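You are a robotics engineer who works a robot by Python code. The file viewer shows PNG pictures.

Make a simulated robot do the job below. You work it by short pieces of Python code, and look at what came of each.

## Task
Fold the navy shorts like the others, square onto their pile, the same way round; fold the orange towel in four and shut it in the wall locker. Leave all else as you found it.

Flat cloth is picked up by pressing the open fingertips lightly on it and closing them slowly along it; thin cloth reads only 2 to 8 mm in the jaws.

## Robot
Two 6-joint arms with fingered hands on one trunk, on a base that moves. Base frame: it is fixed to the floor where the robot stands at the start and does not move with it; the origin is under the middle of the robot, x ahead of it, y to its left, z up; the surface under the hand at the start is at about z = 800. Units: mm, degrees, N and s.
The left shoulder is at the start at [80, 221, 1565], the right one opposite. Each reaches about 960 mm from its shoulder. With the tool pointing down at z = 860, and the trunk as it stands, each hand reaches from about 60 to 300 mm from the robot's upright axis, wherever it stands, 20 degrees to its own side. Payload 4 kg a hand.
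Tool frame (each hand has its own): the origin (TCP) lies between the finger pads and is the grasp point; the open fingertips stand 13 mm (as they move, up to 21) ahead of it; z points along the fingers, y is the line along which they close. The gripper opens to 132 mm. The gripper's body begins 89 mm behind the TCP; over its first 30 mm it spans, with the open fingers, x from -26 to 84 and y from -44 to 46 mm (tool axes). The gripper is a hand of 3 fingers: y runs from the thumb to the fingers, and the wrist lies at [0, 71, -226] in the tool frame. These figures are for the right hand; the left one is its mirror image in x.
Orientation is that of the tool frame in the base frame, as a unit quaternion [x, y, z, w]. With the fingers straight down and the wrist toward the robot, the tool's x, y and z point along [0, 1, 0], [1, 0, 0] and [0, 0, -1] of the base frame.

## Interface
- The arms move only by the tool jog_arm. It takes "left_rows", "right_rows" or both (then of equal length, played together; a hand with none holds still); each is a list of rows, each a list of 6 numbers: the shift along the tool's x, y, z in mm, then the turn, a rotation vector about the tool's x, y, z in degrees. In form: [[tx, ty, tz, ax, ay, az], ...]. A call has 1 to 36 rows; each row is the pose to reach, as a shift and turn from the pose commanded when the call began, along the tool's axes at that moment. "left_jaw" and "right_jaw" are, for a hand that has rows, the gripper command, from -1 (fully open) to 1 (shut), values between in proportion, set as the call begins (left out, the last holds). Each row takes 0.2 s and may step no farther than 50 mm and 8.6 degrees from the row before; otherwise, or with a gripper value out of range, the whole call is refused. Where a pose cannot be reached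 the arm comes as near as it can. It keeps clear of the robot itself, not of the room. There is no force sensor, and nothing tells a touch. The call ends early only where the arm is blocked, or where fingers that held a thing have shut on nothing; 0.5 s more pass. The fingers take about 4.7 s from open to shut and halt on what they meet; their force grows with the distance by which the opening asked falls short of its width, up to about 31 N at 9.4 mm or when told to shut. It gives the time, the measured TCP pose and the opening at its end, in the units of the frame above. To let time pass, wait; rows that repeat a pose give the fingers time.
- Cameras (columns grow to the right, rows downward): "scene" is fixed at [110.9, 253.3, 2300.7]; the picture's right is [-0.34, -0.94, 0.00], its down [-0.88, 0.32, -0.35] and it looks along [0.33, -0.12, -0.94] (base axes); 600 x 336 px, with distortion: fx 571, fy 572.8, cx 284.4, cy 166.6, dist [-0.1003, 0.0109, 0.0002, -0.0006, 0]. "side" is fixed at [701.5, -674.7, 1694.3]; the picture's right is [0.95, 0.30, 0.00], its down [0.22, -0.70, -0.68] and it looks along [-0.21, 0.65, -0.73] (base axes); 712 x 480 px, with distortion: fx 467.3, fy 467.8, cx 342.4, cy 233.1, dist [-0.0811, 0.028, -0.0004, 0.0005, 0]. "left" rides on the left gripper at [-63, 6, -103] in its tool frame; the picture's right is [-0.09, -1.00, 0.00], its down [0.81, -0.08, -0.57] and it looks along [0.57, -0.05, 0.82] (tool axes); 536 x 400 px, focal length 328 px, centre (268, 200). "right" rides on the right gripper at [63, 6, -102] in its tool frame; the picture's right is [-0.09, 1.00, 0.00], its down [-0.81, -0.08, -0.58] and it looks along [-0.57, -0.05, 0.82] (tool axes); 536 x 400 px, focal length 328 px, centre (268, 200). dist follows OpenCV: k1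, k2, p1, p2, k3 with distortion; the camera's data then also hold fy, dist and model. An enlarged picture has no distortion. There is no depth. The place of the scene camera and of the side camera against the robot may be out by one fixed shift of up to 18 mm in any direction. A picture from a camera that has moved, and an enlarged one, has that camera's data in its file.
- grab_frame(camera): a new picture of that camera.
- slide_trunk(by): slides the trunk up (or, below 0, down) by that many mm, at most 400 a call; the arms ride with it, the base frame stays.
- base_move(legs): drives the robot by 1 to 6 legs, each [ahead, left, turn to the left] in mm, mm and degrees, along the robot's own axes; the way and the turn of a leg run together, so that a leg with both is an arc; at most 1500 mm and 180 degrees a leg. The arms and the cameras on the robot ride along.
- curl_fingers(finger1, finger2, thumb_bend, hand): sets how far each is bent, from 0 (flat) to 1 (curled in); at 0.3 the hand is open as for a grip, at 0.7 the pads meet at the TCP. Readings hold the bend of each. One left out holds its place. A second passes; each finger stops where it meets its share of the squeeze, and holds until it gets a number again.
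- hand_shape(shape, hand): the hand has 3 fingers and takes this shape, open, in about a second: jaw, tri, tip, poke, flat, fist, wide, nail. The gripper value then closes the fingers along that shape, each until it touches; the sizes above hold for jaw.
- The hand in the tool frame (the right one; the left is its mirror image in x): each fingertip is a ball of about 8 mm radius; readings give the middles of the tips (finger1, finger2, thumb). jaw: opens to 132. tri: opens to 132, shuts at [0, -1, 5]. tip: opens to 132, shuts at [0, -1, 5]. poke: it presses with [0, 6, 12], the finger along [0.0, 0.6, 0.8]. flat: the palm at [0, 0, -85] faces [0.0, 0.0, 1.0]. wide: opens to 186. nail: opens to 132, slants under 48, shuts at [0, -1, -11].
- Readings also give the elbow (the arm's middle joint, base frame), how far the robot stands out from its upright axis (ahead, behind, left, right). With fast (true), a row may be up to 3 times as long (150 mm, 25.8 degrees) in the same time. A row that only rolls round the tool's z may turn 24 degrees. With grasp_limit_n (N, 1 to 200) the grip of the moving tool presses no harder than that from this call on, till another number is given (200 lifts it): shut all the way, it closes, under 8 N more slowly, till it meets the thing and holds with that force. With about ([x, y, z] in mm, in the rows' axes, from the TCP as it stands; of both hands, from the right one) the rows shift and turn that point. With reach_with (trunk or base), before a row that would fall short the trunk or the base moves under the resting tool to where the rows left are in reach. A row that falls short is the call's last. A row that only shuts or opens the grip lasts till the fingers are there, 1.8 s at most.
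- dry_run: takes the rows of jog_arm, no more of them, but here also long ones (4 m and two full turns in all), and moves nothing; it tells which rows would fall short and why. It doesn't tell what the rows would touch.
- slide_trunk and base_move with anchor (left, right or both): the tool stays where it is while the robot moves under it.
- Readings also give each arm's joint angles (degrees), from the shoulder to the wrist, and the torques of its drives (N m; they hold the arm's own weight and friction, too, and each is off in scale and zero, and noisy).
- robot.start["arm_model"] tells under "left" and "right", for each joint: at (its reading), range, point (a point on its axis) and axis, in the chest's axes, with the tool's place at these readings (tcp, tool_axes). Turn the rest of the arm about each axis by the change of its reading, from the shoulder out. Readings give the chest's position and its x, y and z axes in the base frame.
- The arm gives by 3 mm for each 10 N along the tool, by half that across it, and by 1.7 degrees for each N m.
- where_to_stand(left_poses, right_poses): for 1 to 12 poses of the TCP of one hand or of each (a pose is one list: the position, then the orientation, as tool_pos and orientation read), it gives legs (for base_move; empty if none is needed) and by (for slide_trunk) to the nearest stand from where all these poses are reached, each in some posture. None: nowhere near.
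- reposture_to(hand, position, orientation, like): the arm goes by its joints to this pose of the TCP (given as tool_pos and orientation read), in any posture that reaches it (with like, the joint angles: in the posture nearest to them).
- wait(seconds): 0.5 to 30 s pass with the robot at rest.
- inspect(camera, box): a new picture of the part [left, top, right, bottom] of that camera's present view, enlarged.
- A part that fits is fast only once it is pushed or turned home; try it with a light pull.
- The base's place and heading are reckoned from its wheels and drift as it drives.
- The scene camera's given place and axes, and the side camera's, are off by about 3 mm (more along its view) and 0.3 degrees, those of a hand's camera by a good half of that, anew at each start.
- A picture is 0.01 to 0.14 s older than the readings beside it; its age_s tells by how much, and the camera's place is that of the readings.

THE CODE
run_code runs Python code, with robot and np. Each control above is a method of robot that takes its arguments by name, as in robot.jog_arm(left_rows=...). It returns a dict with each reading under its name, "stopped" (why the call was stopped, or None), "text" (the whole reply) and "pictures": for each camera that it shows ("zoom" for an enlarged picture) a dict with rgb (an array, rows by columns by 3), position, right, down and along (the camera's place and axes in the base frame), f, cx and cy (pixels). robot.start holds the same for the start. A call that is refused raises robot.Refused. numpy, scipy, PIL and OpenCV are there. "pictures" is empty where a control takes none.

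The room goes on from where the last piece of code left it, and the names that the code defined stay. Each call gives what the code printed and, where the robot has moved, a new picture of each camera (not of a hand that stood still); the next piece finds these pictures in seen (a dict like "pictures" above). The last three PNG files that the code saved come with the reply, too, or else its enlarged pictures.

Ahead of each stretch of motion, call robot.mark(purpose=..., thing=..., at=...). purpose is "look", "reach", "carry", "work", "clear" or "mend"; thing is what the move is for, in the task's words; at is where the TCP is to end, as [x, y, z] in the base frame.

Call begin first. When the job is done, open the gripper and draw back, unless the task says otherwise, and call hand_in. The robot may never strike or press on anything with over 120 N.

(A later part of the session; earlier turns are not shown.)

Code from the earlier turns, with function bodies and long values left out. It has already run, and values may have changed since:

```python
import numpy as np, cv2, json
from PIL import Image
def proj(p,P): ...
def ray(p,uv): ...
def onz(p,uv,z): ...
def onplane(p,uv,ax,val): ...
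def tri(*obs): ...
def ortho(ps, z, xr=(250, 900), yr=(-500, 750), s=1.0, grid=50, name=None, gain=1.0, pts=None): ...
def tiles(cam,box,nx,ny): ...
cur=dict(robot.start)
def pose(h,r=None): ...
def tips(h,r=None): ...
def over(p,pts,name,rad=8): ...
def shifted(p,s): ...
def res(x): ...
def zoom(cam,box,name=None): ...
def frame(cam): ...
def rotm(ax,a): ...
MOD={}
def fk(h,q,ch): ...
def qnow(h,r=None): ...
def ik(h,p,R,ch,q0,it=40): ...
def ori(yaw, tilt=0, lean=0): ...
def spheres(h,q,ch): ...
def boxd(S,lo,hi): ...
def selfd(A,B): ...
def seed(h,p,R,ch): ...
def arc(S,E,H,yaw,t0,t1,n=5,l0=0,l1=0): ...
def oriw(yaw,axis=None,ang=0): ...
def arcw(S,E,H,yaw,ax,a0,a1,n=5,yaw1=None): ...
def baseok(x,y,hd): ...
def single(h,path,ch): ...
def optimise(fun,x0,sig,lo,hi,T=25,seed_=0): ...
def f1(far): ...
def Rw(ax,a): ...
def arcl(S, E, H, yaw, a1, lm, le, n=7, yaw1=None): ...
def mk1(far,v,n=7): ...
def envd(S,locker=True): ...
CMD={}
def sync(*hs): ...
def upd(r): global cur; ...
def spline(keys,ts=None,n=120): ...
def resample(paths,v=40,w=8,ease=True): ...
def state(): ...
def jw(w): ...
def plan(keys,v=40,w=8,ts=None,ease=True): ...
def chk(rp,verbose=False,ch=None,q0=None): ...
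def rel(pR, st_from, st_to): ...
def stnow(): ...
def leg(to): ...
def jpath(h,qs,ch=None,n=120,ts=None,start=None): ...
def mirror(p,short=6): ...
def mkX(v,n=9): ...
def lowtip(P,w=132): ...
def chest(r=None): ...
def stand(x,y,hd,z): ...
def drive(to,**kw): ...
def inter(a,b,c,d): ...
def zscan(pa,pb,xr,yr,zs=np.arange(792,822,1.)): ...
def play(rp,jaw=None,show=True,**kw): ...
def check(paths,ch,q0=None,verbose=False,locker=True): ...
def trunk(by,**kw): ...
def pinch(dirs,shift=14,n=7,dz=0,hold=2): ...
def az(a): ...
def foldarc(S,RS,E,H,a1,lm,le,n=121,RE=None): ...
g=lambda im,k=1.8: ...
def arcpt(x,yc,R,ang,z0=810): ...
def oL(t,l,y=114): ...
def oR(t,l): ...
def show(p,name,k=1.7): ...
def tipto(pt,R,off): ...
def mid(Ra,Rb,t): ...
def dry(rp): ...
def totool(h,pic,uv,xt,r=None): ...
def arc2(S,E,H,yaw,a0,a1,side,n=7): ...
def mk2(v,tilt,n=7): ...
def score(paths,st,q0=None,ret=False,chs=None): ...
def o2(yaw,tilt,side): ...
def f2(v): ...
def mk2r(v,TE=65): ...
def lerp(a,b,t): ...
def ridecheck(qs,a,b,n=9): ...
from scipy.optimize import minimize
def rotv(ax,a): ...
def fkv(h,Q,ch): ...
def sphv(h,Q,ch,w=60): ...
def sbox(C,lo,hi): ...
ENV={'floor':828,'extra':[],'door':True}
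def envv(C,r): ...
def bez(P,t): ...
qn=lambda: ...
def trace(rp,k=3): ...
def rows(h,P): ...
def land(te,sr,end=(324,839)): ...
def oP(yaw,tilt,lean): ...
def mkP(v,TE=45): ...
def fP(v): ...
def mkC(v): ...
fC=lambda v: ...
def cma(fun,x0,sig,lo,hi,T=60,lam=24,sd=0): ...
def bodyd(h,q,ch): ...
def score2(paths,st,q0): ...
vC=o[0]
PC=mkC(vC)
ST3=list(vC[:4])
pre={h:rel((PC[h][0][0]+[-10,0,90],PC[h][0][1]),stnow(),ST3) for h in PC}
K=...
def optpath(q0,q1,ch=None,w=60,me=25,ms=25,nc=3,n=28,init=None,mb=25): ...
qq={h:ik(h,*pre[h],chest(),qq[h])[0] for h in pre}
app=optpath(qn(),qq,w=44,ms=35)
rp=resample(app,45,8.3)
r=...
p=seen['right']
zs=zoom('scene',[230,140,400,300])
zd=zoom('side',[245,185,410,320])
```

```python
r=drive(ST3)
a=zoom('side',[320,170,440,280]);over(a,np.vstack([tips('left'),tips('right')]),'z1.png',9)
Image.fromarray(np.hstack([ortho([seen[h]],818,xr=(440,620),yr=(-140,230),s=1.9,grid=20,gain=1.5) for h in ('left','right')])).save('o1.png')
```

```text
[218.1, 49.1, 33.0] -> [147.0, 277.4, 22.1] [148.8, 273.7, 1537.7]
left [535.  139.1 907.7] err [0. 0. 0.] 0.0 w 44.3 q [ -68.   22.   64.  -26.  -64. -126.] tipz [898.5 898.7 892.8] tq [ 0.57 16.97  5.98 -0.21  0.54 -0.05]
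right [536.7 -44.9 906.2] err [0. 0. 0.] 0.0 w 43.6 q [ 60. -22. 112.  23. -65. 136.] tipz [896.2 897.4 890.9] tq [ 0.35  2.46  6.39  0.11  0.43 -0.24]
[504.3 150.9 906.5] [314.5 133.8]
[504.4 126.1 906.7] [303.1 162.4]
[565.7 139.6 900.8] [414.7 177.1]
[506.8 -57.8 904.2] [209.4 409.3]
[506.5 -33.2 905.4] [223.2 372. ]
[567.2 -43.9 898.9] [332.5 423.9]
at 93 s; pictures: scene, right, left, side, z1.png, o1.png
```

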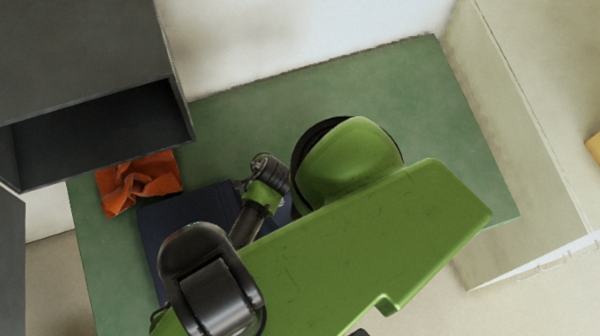

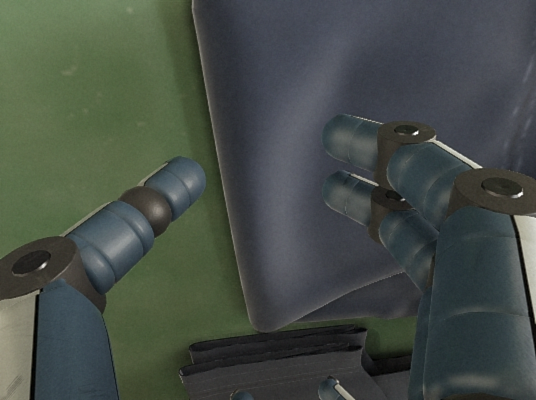

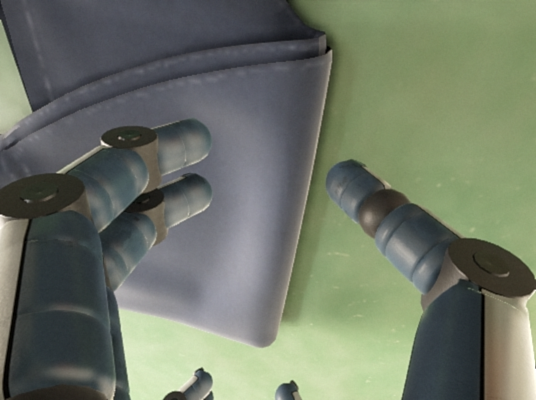

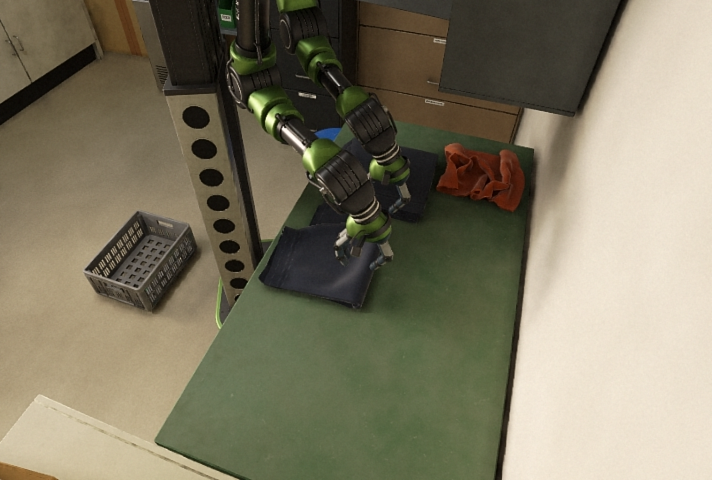

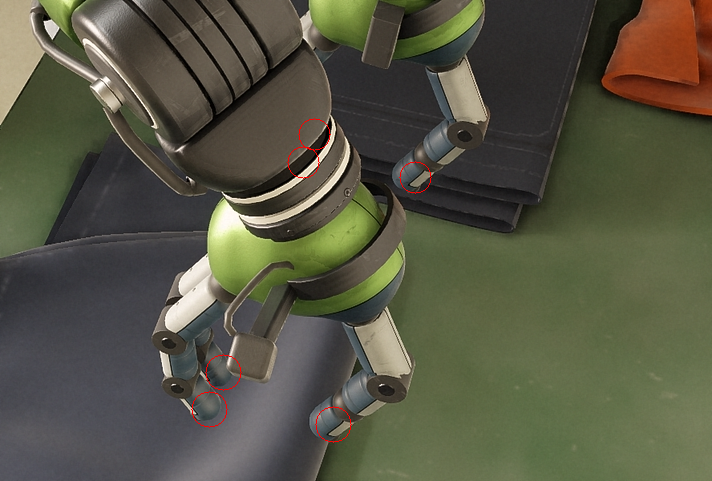

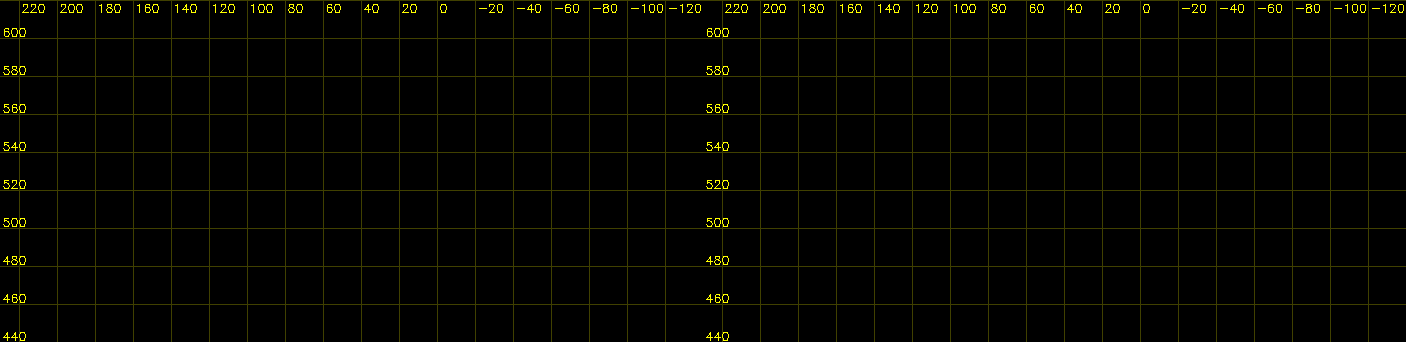

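```python
R9=dict(seen)
print([onz(R9['left'],uv,815).round(1).tolist() for uv in [(332,55),(312,150),(277,340)]],[onz(R9['right'],uv,815).round(1).tolist() for uv in [(192,5),(215,150),(250,325)]])
RP=ori(-179,7);offT=np.array([0,-30.5,4.])
pL=tipto((565.5,138,807.5),RP,offT)[0];pR=tipto((567.5,-46,807.5),RP,offT)[0];print(pL,pR)
rp=plan({'left':[(pL+[1,0,35],RP),(pL+[0,0,9],RP)],'right':[(pR+[1,0,35],RP),(pR+[0,0,9],RP)]},v=22,ts=[0,.65,1])
for h,p in (('left',pL),('right',pR)):rp[h]+=[(p+[0,0,4],RP),(p,RP)]
r=chk(rp)
if r and dry(rp):
    r=play(rp);print(tips('left').round(1),tips('right').round(1))
```

```text
[[555.6, 167.2, 815.0], [555.4, 109.3, 815.0], [559.5, -108.2, 815.0]] [[560.5, -95.7, 815.0], [562.0, -15.7, 815.0], [558.6, 173.3, 815.0]]
[535.71935618 137.48017693 815.18719958] [537.71935618 -46.51982307 815.18719958]
rows 8 {'err': 0.2, 'jm': 18, 'elbow': 33, 'sd': 36, 'ed': (86, 'table')}
dry ok
left [536.9 137.5 817.9] err [1.2 0.  2.7] 0.3 w 44.5 q [ -68.   31.   33.  -34.  -45. -112.] tipz [808.6 808.9 803. ] tq [-0.45 15.76  4.45  0.23  0.63  0.11]
right [538.8 -46.3 818.4] err [1.1 0.2 3.2] 0.3 w 44.1 q [ 60. -18.  94.  26. -52. 129.] tipz [808.5 809.5 803.1] tq [ 0.94  1.21  3.46 -0.1   0.14 -0.29]
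[[506.2 149.3 816.6]
 [506.3 124.5 816.9]
 [567.6 138.  811. ]] [[508.9 -59.2 816.5]
 [508.6 -34.6 817.5]
 [569.3 -45.3 811.1]]
at 96 s; pictures: scene, right, left, side
```

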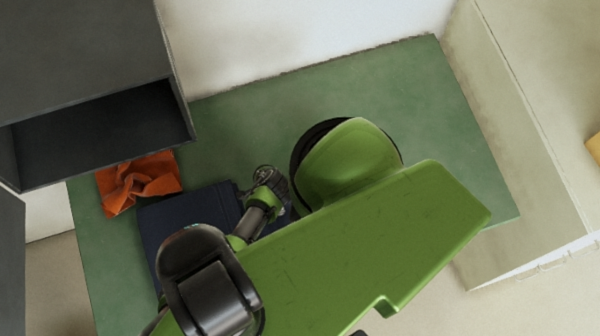

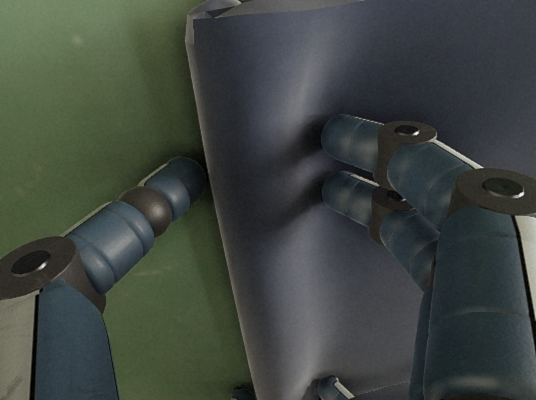

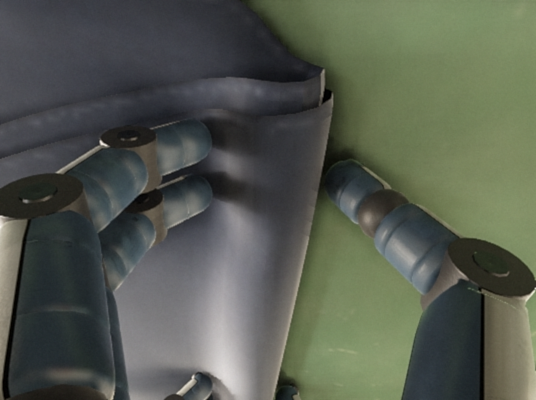

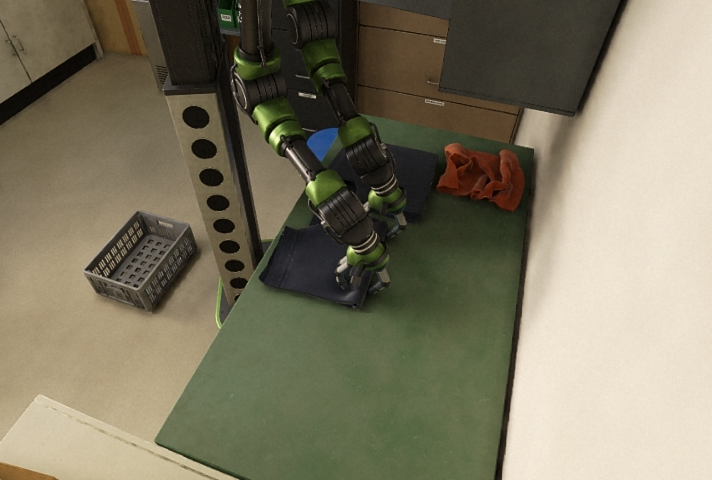

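```python
r=pinch({'left':az(-179),'right':az(-179)},16,7,dz=-1.2,hold=3)
print(cur['left_fingertips'],cur['right_fingertips'])
```

```text
left [520.6 134.7 819.2] err [ 0.9 -2.5  5.2] 0.6 w 16.7 q [ -70.   28.   39.  -33.  -48. -113.] tipz [809.3 809.4 810.3] tq [ 0.12 12.67  1.81 -0.46 -0.02 -0.19]
right [521.  -47.  819.8] err [-0.7 -0.2  5.8] 0.4 w 15.7 q [ 63. -20.  96.  27. -53. 126.] tipz [809.3 809.2 810. ] tq [ 0.48  1.4   1.76 -0.08  0.64 -0.4 ]
[[-11.9, 11.1, 3.1], [12.2, 11.4, 3.3], [0.1, -10.6, -0.4]] [[11.8, 12.3, 4.0], [-11.8, 13.1, 4.3], [0.5, -9.2, 0.7]]
at 98 s; pictures: scene, right, left, side
```

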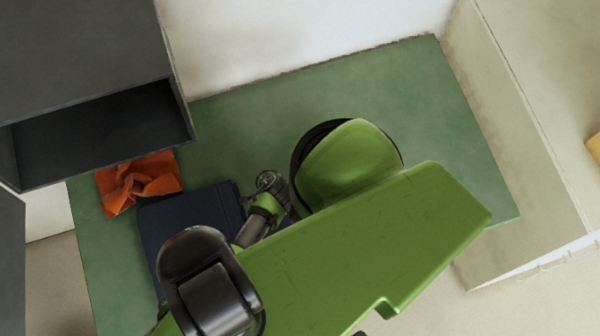

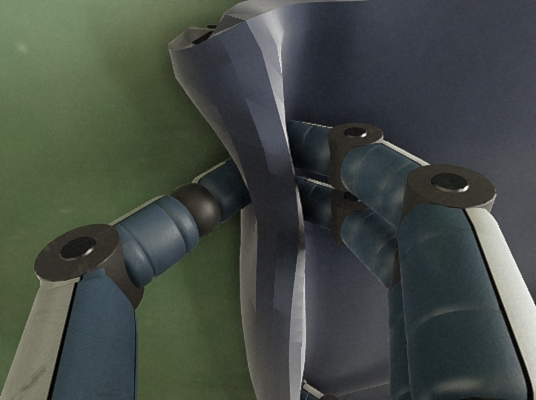

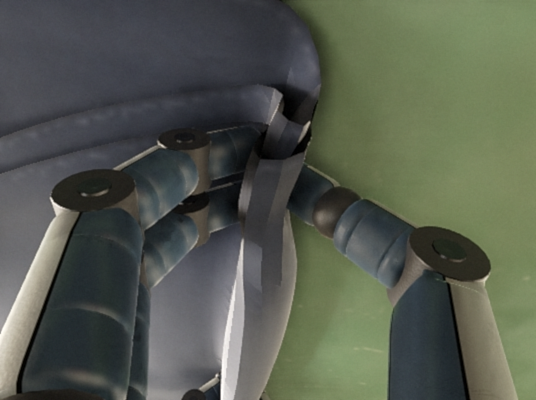

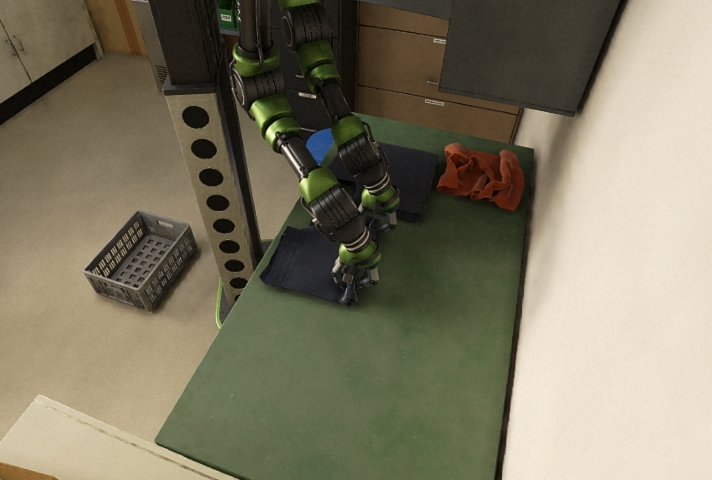

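```python
sync()
v=vC;hw=91.;c0=(CMD['left'][0][:2]+CMD['right'][0][:2])/2;c1=np.array([572-hw,195.])
def carry(f,z,cx,cy):
    o={}
    for h,s,tl,ln in (('left',1,34,20),('right',-1,-26,7)):
        c=c0+(c1-c0)*f+[cx,cy];a=90*f;u=min(1,(z-819)/256);ff=max(f,u*0.5)
        o[h]=(np.r_[c+s*hw*az(90+a)[:2],z],Rw('z',a-90)*oP(-90,tl*ff+7*(1-u)-19*(1-f)*u,ln*ff))
    return o
kn=[carry(0,900,22,-10),carry(0.04,1000,50,-12),carry(0.22,1068,65,-8),carry(0.5,1080,62,0),carry(0.78,1082,32,0),carry(1,1082,0,0)]
rp=plan({h:[k[h] for k in kn] for h in CMD},v=28,w=6,ts=[0,.18,.38,.56,.72,.87,1]);r=chk(rp);trace(rp)
if r and dry(rp):
    robot.mark(purpose='carry',thing='navy shorts',at=[572,460,860])
    r=play(rp);show(zoom('side',[270,90,500,290]),'z1.png')
```

```text
rows 24 {'err': 0.2, 'jm': 1, 'elbow': 44, 'sd': 24, 'ed': (65, 'locker')}
left [[525, 132, 832], [546, 125, 911], [563, 128, 989], [552, 147, 1059], [525, 171, 1076], [488, 186, 1081], [447, 192, 1082], [406, 195, 1082], [390, 195, 1082]]
right [[524, -50, 833], [546, -57, 911], [571, -54, 989], [601, -28, 1059], [621, 17, 1076], [626, 68, 1081], [612, 118, 1082], [587, 172, 1082], [572, 195, 1082]]
dry ok
left [ 389.3  195.4 1077.5] err [-0.7  0.4 -4.5] 0.6 w 15.3 q [ -77.   -8.  127.  -22. -111.  -43.] tipz [1068.7 1076.4 1064.8] tq [-0.78  6.94  7.52  0.29  0.41  0.16]
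right [ 572.9  196.8 1075. ] err [ 0.9  1.8 -7. ] 0.6 w 14.8 q [  37.  -18.  128.   70. -108.   96.] tipz [1059.6 1057.1 1070.8] tq [ 1.12  4.67  6.03  0.95  0.67 -0.62]
at 104 s; pictures: scene, right, left, side, z1.png
```

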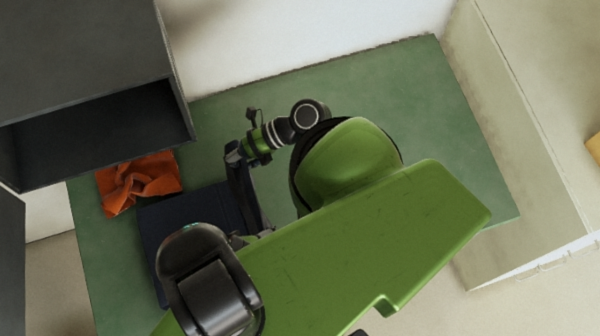

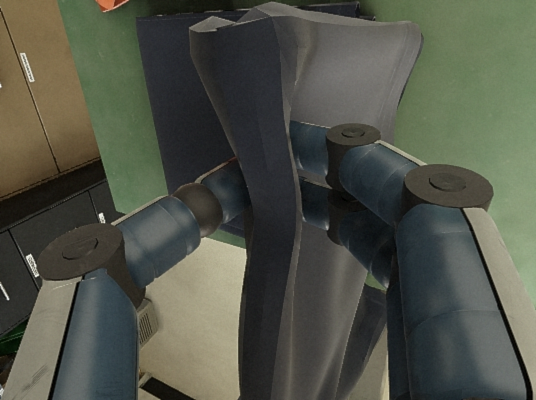

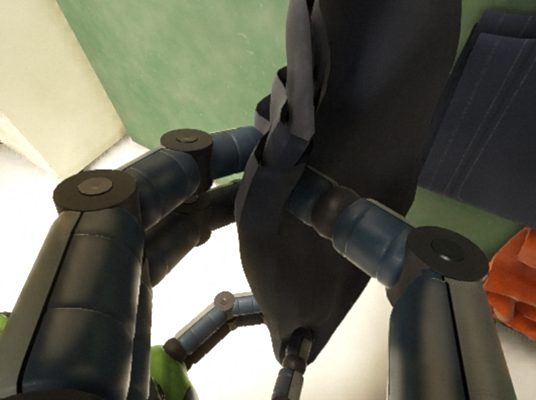

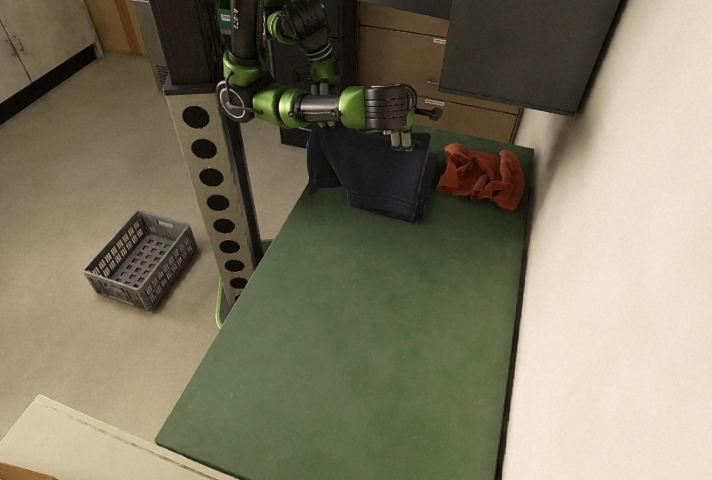

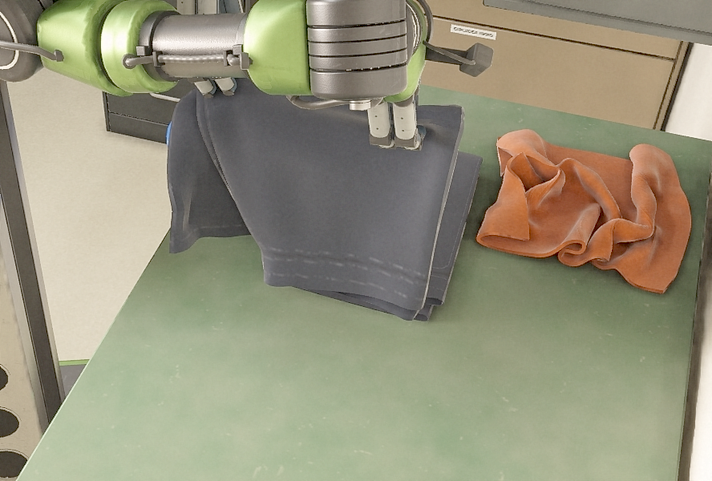

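```python
R10=dict(seen);zz2=zoom('side',[295,120,445,230]);show(zz2,'z1.png');z3=zoom('scene',[190,120,310,280]);show(z3,'z2.png');z4=zoom('right',[250,0,450,150]);show(z4,'z3.png')
zo=dict(zz2)
from_old=lambda uv:uv
def sidepx(uv):  # pixel of the previous zoom [270,90,500,290]
    return uv
pz_=zoom('side',[270,90,500,290])
print('waist far corner',tri((pz_,(415,320)),(R10['right'],(423,38))))
for y in (150,170,190,210):print(y,'near waist corner',onplane(pz_,(266,285),1,y).round(),'hem corner',onplane(pz_,(172,252),1,y).round(),'nose far',onplane(pz_,(462,107),1,y).round())
```

```text
waist far corner (array([607.8, 164.7, 846.6]), [0.8, 0.8])
150 near waist corner [446. 150. 865.] hem corner [339. 150. 883.] nose far [ 622.  150. 1131.]
170 near waist corner [440. 170. 844.] hem corner [330. 170. 863.] nose far [ 621.  170. 1117.]
190 near waist corner [434. 190. 824.] hem corner [322. 190. 844.] nose far [ 619.  190. 1104.]
210 near waist corner [428. 210. 804.] hem corner [313. 210. 824.] nose far [ 617.  210. 1090.]
at 110 s; pictures: z1.png, z2.png, z3.png
```

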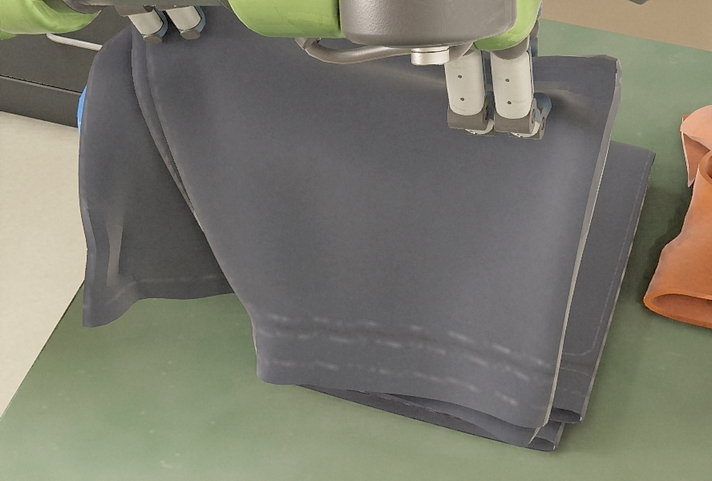

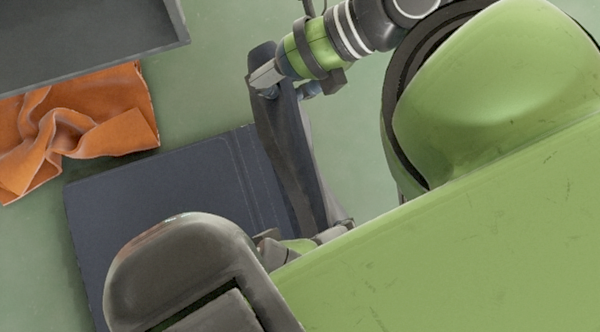

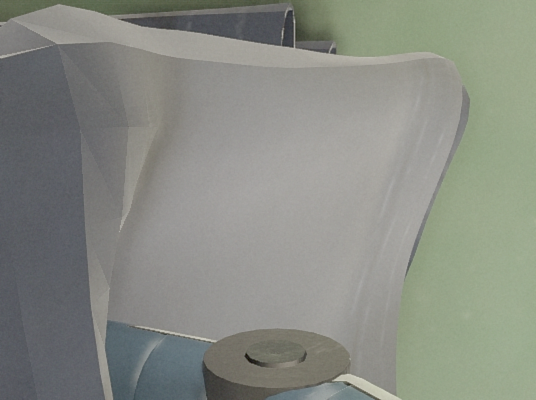

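```python
sync()
YZ2=[(232,1068,-26,34,12,20),(256,1044,-24,35,14,19),(282,1011,-17,36,15,18),(326,962,-2,38,16,15),(385,910,19,41,14,12),(432,876,36,44,11,9),(455,862,44,45,9,7)]
K={'left':[((398,y+2,z),oP(-90,tl,ll)) for y,z,tr,tl,lr,ll in YZ2],'right':[((581,y,z),oP(-90,tr,lr)) for y,z,tr,tl,lr,ll in YZ2]}
rp=plan(K,v=24,w=6,ts=[0,.11,.21,.33,.52,.75,.92,1]);r=chk(rp,True)
ext={h:P+[(P[-1][0]+[0,7,-3],P[-1][1]),(P[-1][0]+[0,25,3],P[-1][1]),(P[-1][0]+[0,42,10],P[-1][1])] for h,P in rp.items()};chk(ext);dry(ext)
```

```text
0 l [ 393.  207. 1077.] [ -75.   -9.  128.  -21. -110.  -44.] 0.0 145 door | 0 r [ 576.  207. 1074.] [  35.  -19.  128.   69. -105.   95.] 0.0 58 locker | self 50
1 l [ 398.  229. 1070.] [ -72.  -12.  129.  -20. -108.  -47.] 0.0 140 door | 1 r [ 581.  227. 1070.] [  31.  -20.  128.   68. -100.   93.] 0.0 43 locker | self 80
2 l [ 398.  247. 1057.] [ -68.  -15.  129.  -18. -104.  -49.] 0.0 137 door | 2 r [ 581.  245. 1057.] [ 26. -22. 127.  66. -94.  90.] 0.0 38 locker | self 105
3 l [ 398.  262. 1039.] [ -65.  -18.  128.  -16. -100.  -50.] 0.0 139 door | 3 r [ 581.  260. 1039.] [ 21. -23. 125.  63. -88.  89.] 0.0 27 locker | self 110
4 l [ 398.  277. 1020.] [-62. -20. 127. -15. -95. -52.] 0.0 144 door | 4 r [ 581.  275. 1020.] [ 14. -23. 124.  57. -81.  91.] 0.0 16 locker | self 106
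5 l [ 398.  292. 1002.] [-58. -22. 125. -13. -91. -55.] 0.0 152 door | 5 r [ 581.  290. 1002.] [  6. -23. 122.  50. -74.  95.] 0.0 19 locker | self 102
6 l [398. 307. 984.] [-54. -23. 123. -11. -87. -58.] 0.0 161 door | 6 r [581. 305. 984.] [ -2. -22. 120.  42. -68. 102.] 0.0 34 locker | self 97
7 l [398. 323. 967.] [-50. -24. 121.  -9. -84. -62.] 0.0 168 door | 7 r [581. 321. 967.] [-10. -20. 117.  32. -64. 110.] 0.1 38 locker | self 93
8 l [398. 340. 950.] [-45. -25. 118.  -7. -81. -67.] 0.0 170 door | 8 r [581. 338. 950.] [-17. -16. 113.  22. -63. 120.] 0.1 35 locker | self 90
9 l [398. 357. 935.] [-39. -25. 116.  -5. -79. -72.] 0.0 173 door | 9 r [581. 355. 935.] [-23. -12. 108.  14. -64. 128.] 0.1 35 locker | self 88
10 l [398. 373. 921.] [-34. -25. 114.  -2. -76. -78.] 0.0 163 table | 10 r [581. 371. 921.] [-28.  -7. 102.   7. -66. 135.] 0.0 33 locker | self 79
11 l [398. 389. 908.] [-29. -25. 111.  -0. -74. -83.] 0.0 149 table | 11 r [581. 387. 908.] [-31.  -2.  94.   2. -68. 141.] 0.0 32 locker | self 69
12 l [398. 405. 896.] [-24. -24. 108.   2. -73. -89.] 0.0 135 table | 12 r [581. 403. 896.] [-34.   4.  86.  -3. -70. 145.] 0.0 32 locker | self 61
13 l [398. 421. 885.] [-18. -23. 105.   4. -73. -95.] 0.0 122 door | 13 r [581. 419. 885.] [-37.  10.  76.  -6. -72. 149.] 0.0 34 locker | self 55
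14 l [398. 437. 874.] [ -14.  -21.  102.    6.  -73. -100.] 0.0 108 door | 14 r [581. 435. 874.] [-38.  17.  63.  -8. -72. 152.] 0.1 39 locker | self 52
15 l [398. 451. 865.] [ -10.  -20.  100.    6.  -74. -104.] 0.0 97 door | 15 r [581. 449. 865.] [-40.  25.  49. -10. -71. 155.] 0.1 45 locker | self 51
16 l [398. 457. 862.] [  -8.  -19.   99.    7.  -74. -106.] 0.1 93 door | 16 r [581. 455. 862.] [-40.  29.  41. -10. -69. 156.] 0.0 49 locker | self 52
rows 17 {'err': 0.1, 'jm': 5, 'elbow': 41, 'sd': 50, 'ed': (16, 'locker')}
rows 20 {'err': 0.1, 'jm': 2, 'elbow': 17, 'sd': 50, 'ed': (16, 'locker')}
dry ok
at 114 s; pictures: scene, side
```

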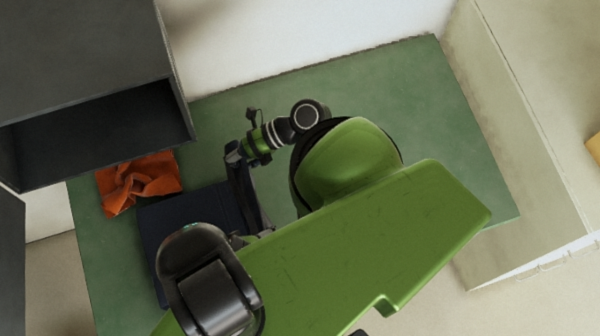

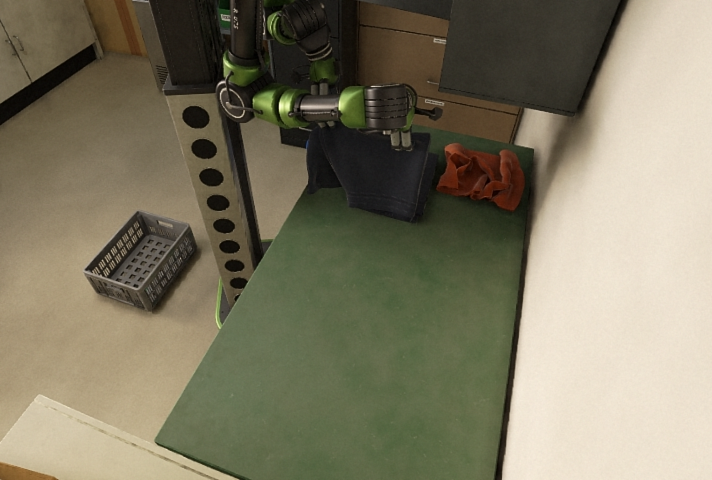

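```python
YZ2=[(232,1068,-27,34,13,20),(256,1044,-27,35,16,19),(282,1011,-21,36,18,18),(326,962,-4,38,17,15),(385,910,19,41,14,12),(432,876,36,44,11,9),(455,862,44,45,9,7)]
K={'left':[((398,y+2,z),oP(-90,tl,ll)) for y,z,tr,tl,lr,ll in YZ2],'right':[((581,y,z),oP(-90,tr,lr)) for y,z,tr,tl,lr,ll in YZ2]}
D={h:spline([CMD[h]]+[(np.array(p,float),R) for p,R in K[h]],[0,.11,.21,.33,.52,.75,.92,1],n=101) for h in K}
rp=resample({h:P[:71] for h,P in D.items()},24,6);r=chk(rp)
if r and r['ed'][0]>18 and dry(rp):
    r=play(rp);z=zoom('side',[300,100,470,240]);show(z,'z1.png');ortho([z],836,xr=(300,670),yr=(170,530),s=2,grid=20,gain=1.6,name='o1.png')
```

```text
rows 13 {'err': 0.2, 'jm': 5, 'elbow': 102, 'sd': 50, 'ed': (20, 'locker')}
right hand would fall short: row 5, 6, 7, 8, 9, 10, 11, 12, 13 (row 5: the arm would meet the robot's body; short by 15.0 mm and 2.0 degrees; no clear posture reaches the last pose from here; it does with the base 71.0 mm ahead and 71.0 to the left and the trunk moved by -150.0; with reach_with the robot looks for a place from which the rows are in reach)
left fingertips at the last pose, as now bent (base frame): [[385.0, 364.0, 922.0], [409.0, 363.0, 927.0], [399.0, 381.0, 915.0]]
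right fingertips at the last pose, as now bent (base frame): [[594.0, 360.0, 923.0], [571.0, 360.0, 917.0], [583.0, 380.0, 920.0]]
at 118 s; pictures: scene, side
```

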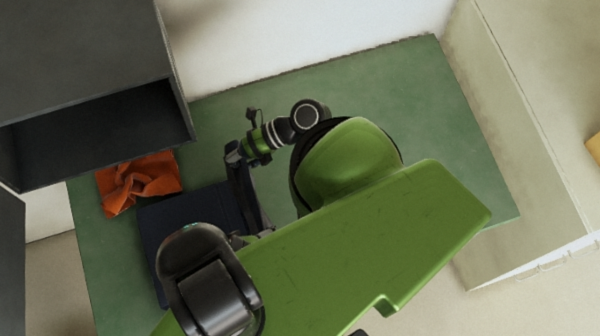

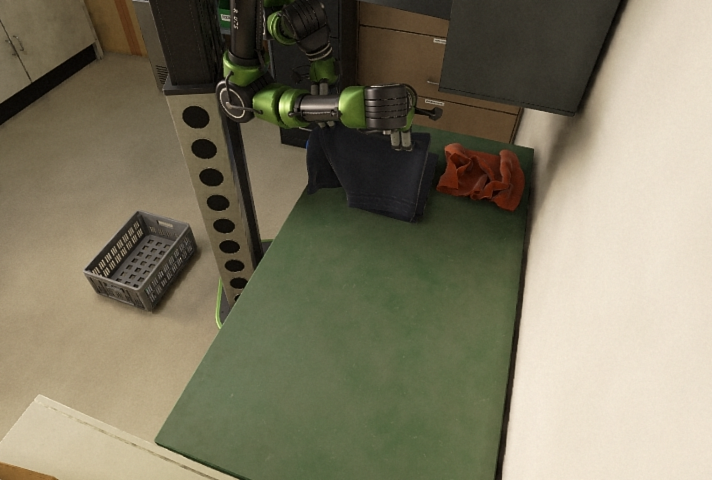

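```python
for var in ([(-26,12),(-26,13),(-22,14),(-5,15)],[(-26,12),(-24,14),(-17,15),(-2,16)]):
    for i,(tr,lr) in enumerate(var):
        y,z,_,tl,_,ll=YZ2[i];YZ2[i]=(y,z,tr,tl,lr,ll)
    K={'left':[((398,y+2,z),oP(-90,tl,ll)) for y,z,tr,tl,lr,ll in YZ2],'right':[((581,y,z),oP(-90,tr,lr)) for y,z,tr,tl,lr,ll in YZ2]}
    D={h:spline([CMD[h]]+[(np.array(p,float),R) for p,R in K[h]],[0,.11,.21,.33,.52,.75,.92,1],n=101) for h in K}
    rp=resample({h:P[:71] for h,P in D.items()},24,6);r=chk(rp)
    if r and r['ed'][0]>=14 and dry(rp):
        r=play(rp);z=zoom('side',[300,100,470,240]);show(z,'z1.png');ortho([z],836,xr=(300,670),yr=(170,530),s=2,grid=20,gain=1.6,name='o1.png');break
```

```text
rows 13 {'err': 0.2, 'jm': 5, 'elbow': 102, 'sd': 50, 'ed': (24, 'locker')}
dry ok
left [397.  374.  920.9] err [-1.   0.3  0.2] 0.2 w 15.3 q [-34. -25. 113.  -2. -76. -78.] tipz [915.  919.8 907.2] tq [0.17 0.86 5.97 0.35 0.08 0.  ]
right [580.8 373.1 922.1] err [-0.2  1.4  1.4] 0.5 w 14.2 q [-28.  -7. 102.   7. -66. 135.] tipz [916.1 911.5 912.5] tq [ 1.65  9.45  7.2  -0.37  0.68 -0.48]
at 126 s; pictures: scene, right, left, side, z1.png, o1.png
```

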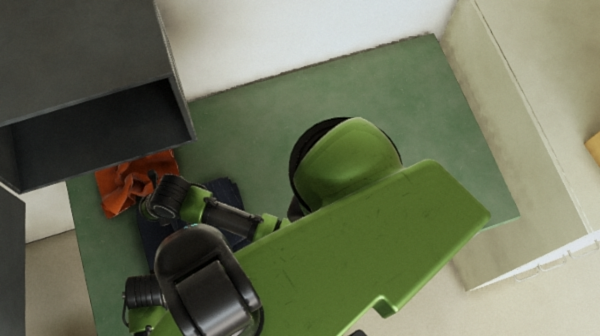

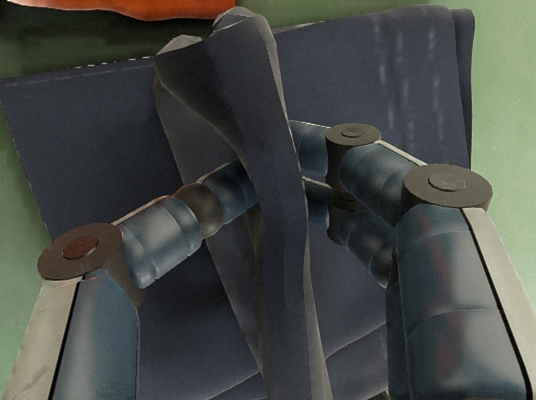

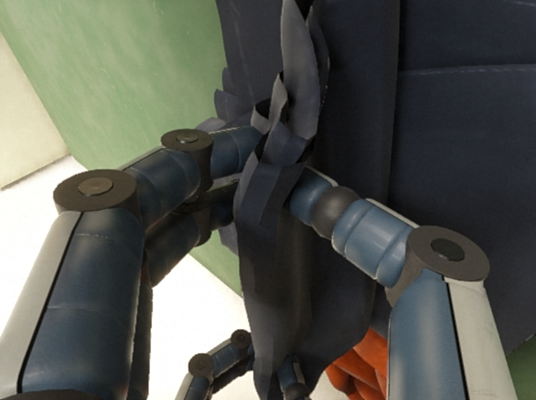

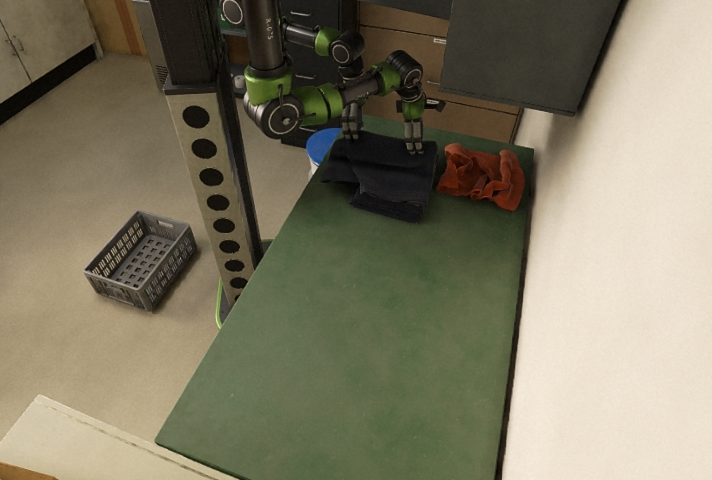

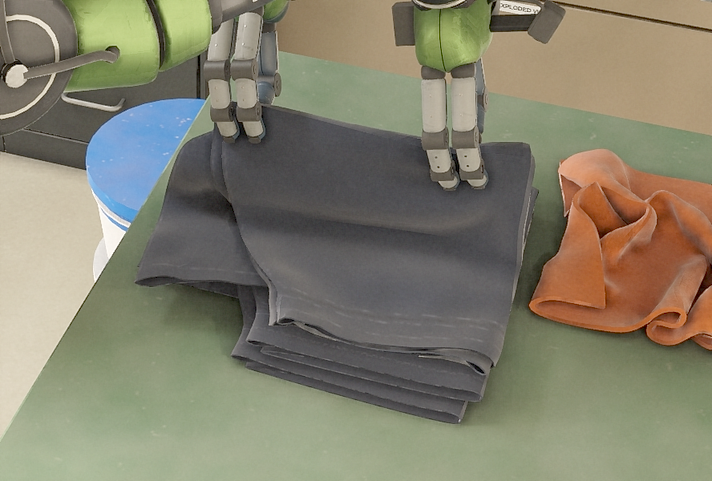

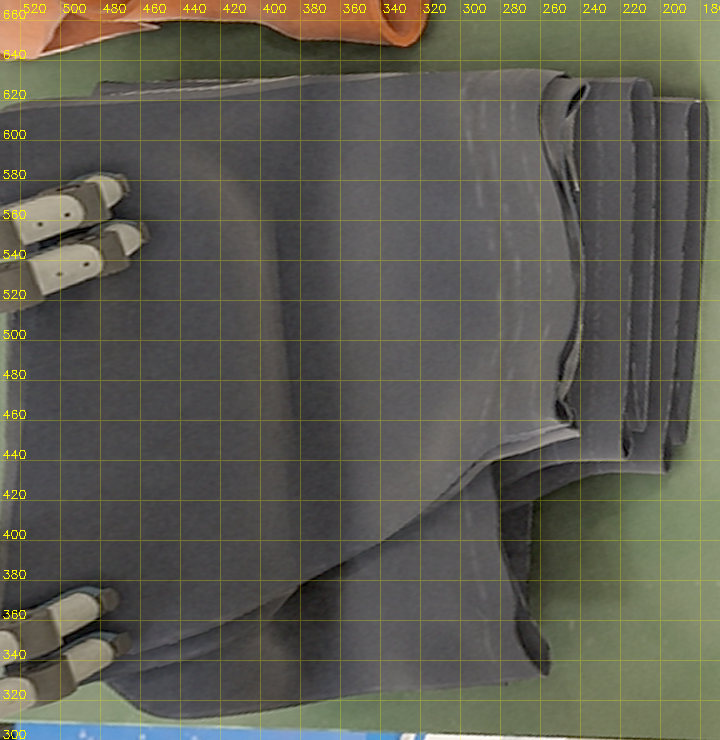

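```python
rp=resample({h:P[70:] for h,P in D.items()},20,6);r=chk(rp)
if r and dry(rp):
    r=play(rp);z=zoom('side',[300,100,470,240]);show(z,'z1.png');ortho([z],845,xr=(300,670),yr=(170,530),s=2,grid=20,gain=1.6,name='o1.png')
```

```text
rows 7 {'err': 0.2, 'jm': 16, 'elbow': 41, 'sd': 51, 'ed': (32, 'locker')}
dry ok
left [397.1 457.7 862.2] err [-0.9  0.7  0.2] 0.4 w 15.3 q [  -8.  -20.   99.    7.  -74. -106.] tipz [858.5 860.9 847.9] tq [-0.81  1.65  5.78  0.27 -0.12  0.1 ]
right [580.9 457.7 863.7] err [-0.1  2.7  1.7] 0.1 w 14.2 q [-40.  28.  42. -11. -70. 156.] tipz [863.1 860.8 852. ] tq [ 1.14 17.71  5.6  -0.36  0.26 -0.38]
at 129 s; pictures: scene, right, left, side, z1.png, o1.png
```

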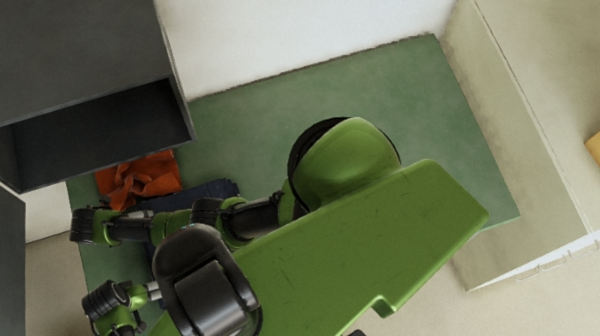

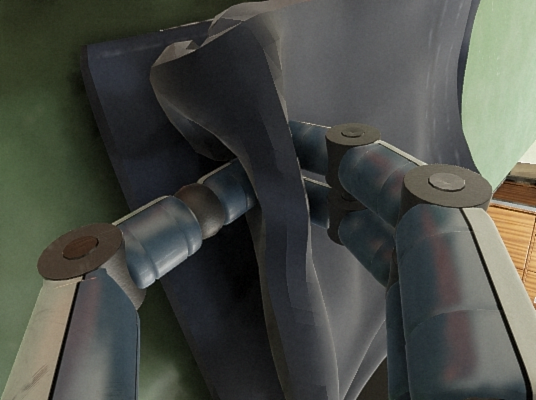

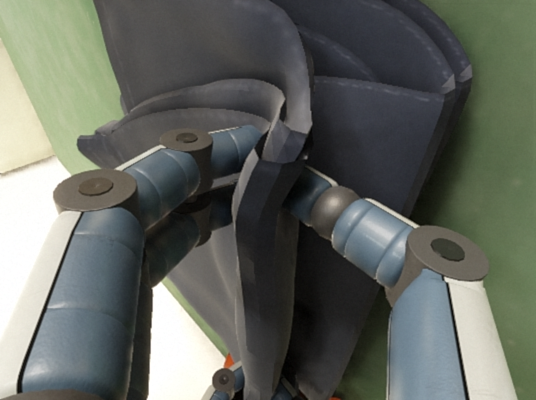

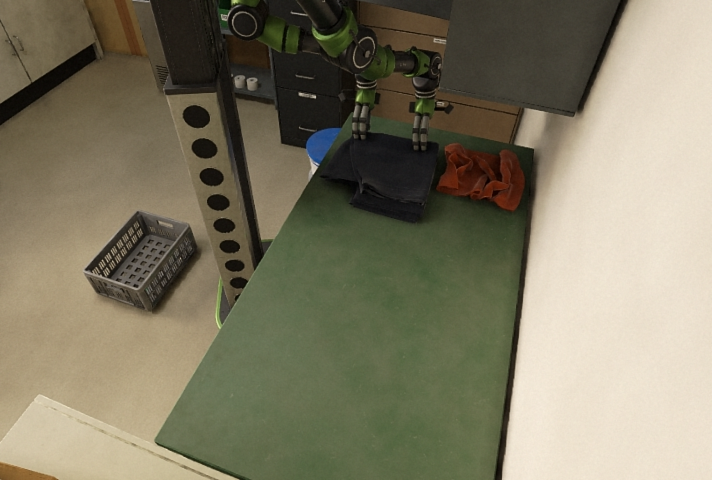

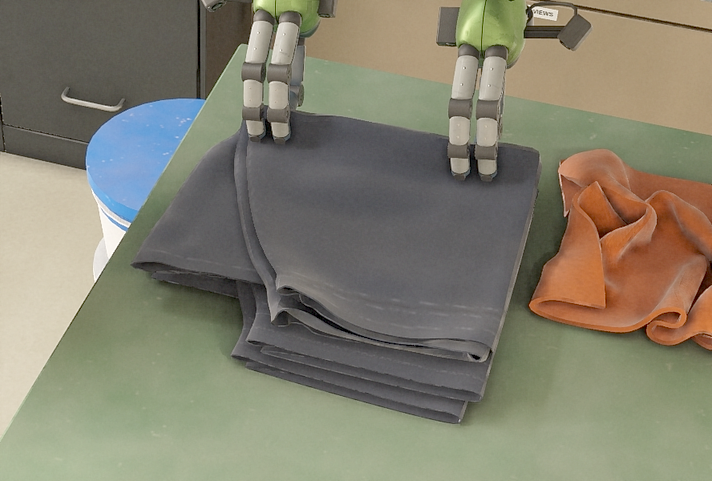

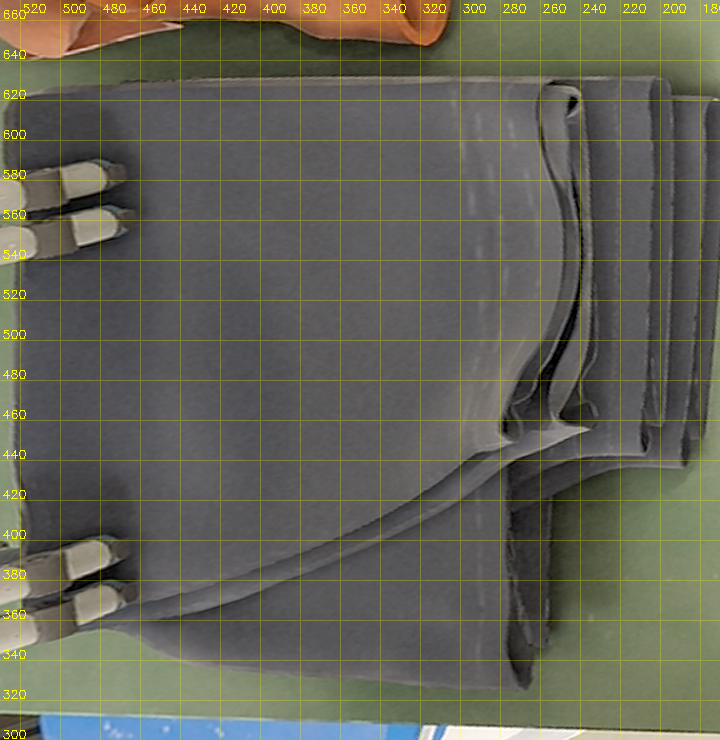

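```python
def at(dy,dz,tl,l0=7,l1=9):return {'left':(np.array([398,457+dy,862+dz]),oP(-90,tl+1,l0)),'right':(np.array([581,455+dy,862+dz]),oP(-90,tl,l1))}
a=[at(-1,-6,45),at(-2,-11,46)]
b=[at(-2,-10,46),at(-2,-8,46),at(-1,-6,46),at(0,-4,45),at(6,-3,43),at(16,-1,41),at(27,2,38),at(36,8,35),at(42,18,32),at(44,28,30)]
ra={h:[k[h] for k in a] for h in CMD};rb={h:[k[h] for k in b] for h in CMD}
r=chk({h:ra[h]+rb[h] for h in CMD})
if r and dry({h:ra[h]+rb[h] for h in CMD}):
    play(ra,show=False);robot.mark(purpose='clear',thing='navy shorts',at=[581,499,890])
    r=play(rb,jaw={'left':jw(44),'right':jw(44)});z=zoom('side',[300,100,470,240]);show(z,'z1.png');ortho([z],845,xr=(300,670),yr=(170,530),s=2,grid=20,gain=1.6,name='o1.png')
```

```text
rows 12 {'err': 0.2, 'jm': 14, 'elbow': 32, 'sd': 51, 'ed': (20, 'locker')}
dry ok
left [397.8 500.7 889.2] err [-0.2 -0.3 -0.8] 0.4 w 44.5 q [-11. -22. 108.  -8. -78. -99.] tipz [891.2 893.4 861.6] tq [-0.71  0.58  6.97  0.04  0.4   0.21]
right [582.1 499.6 890.9] err [1.1 0.6 0.9] 0.2 w 44.6 q [-40.  22.  60.  -3. -69. 152.] tipz [895.  891.2 864.1] tq [ 0.69 16.16  6.09 -0.17  0.11 -0.29]
at 134 s; pictures: scene, right, left, side, z1.png, o1.png
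```

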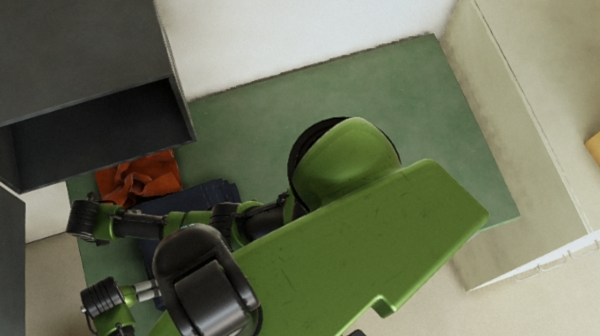

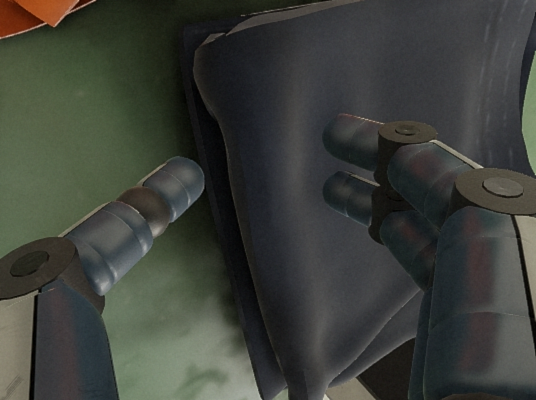

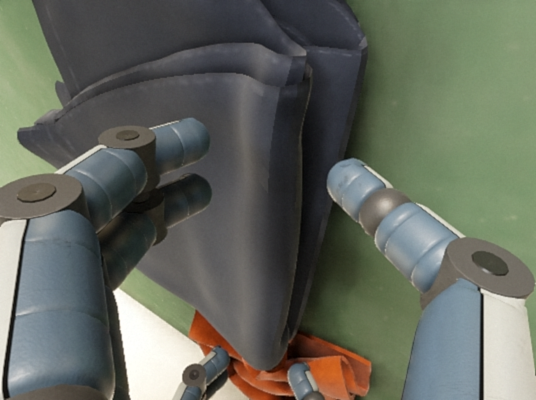

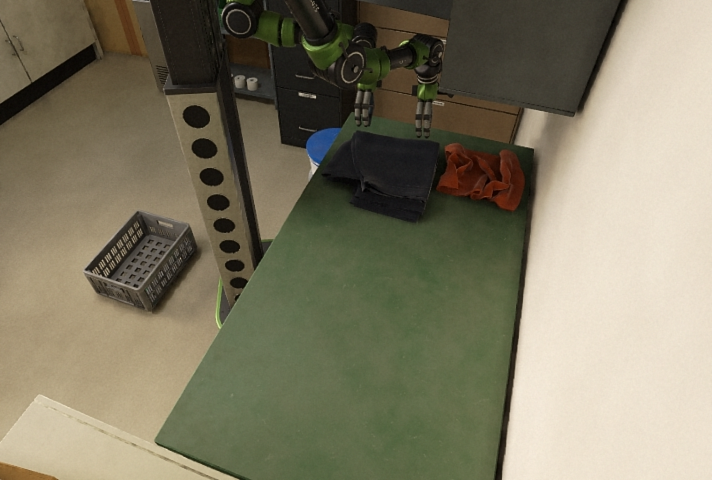

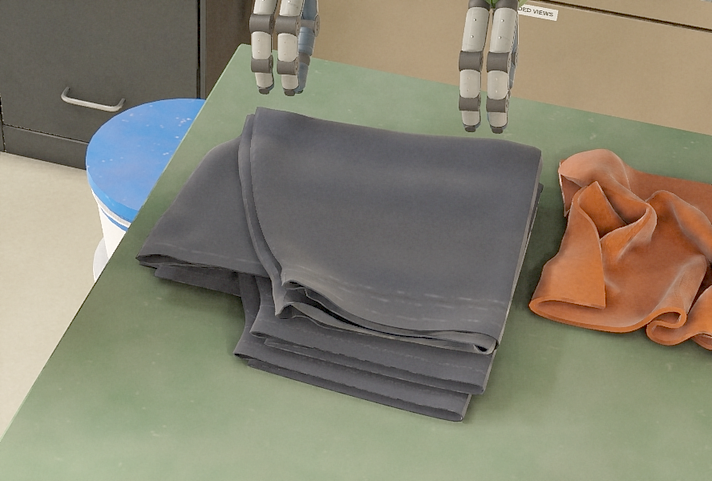

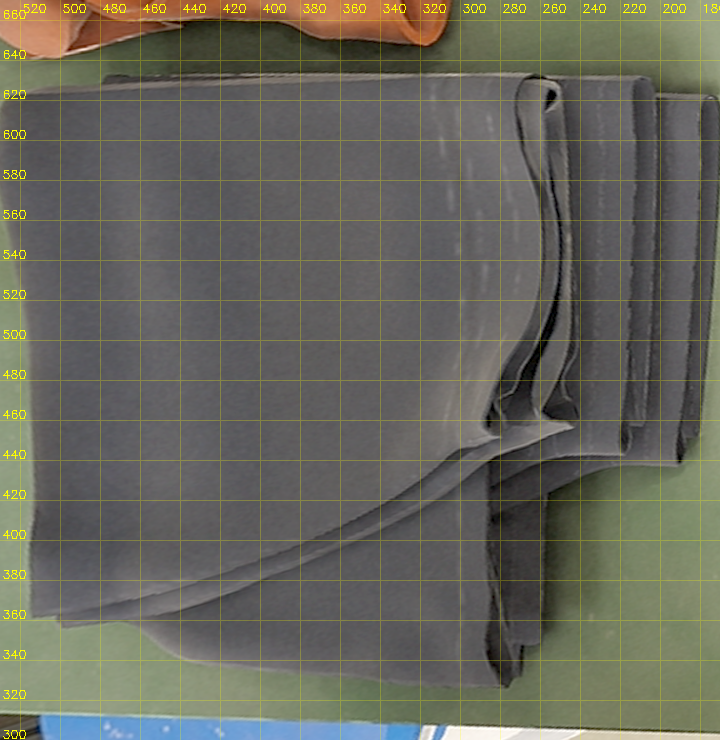

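```python
R11=dict(seen)
print('my nose far',tri((R11['right'],(197,48)),(z,(541,149))))
print('my nose near',tri((R11['left'],(283,86)),(z,(257,107))))
print('pair2 nose far',tri((R11['right'],(182,27)),(z,(542,186))),[onz(R11['right'],(182,27),k).round().tolist() for k in (815,825)])
print('pair2 nose near',[onz(R11['left'],(364,50),k).round().tolist() for k in (815,825)])
zs=zoom('scene',[170,165,270,235]);show(zs,'z1.png');show(zoom('left',[180,0,420,180]),'z2.png');show(zoom('right',[130,0,370,180]),'z3.png')
for k in (830,840,850):print(k,onz(z,(495,345),k).round(),onz(z,(276,319),k).round(),onz(z,(283,283),k).round(),onz(z,(252,333),k).round(),onz(z,(484,390),k).round())
```

```text
my nose far (array([626.3, 504.7, 861.7]), [2.9, 2.9])
my nose near (array([370.9, 489.5, 863.2]), [2.5, 2.5])
pair2 nose far (array([634.4, 498.4, 828. ]), [3.8, 3.8]) [[639.0, 495.0, 815.0], [638.0, 498.0, 825.0]]
pair2 nose near [[369.0, 505.0, 815.0], [366.0, 508.0, 825.0]]
830 [630. 278. 830.] [455. 255. 830.] [448. 300. 830.] [441. 233. 830.] [631. 225. 830.]
840 [630. 267. 840.] [457. 244. 840.] [451. 288. 840.] [444. 223. 840.] [632. 215. 840.]
850 [631. 256. 850.] [460. 234. 850.] [453. 277. 850.] [447. 212. 850.] [632. 204. 850.]
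at 134 s; pictures: z1.png, z2.png, z3.png
```

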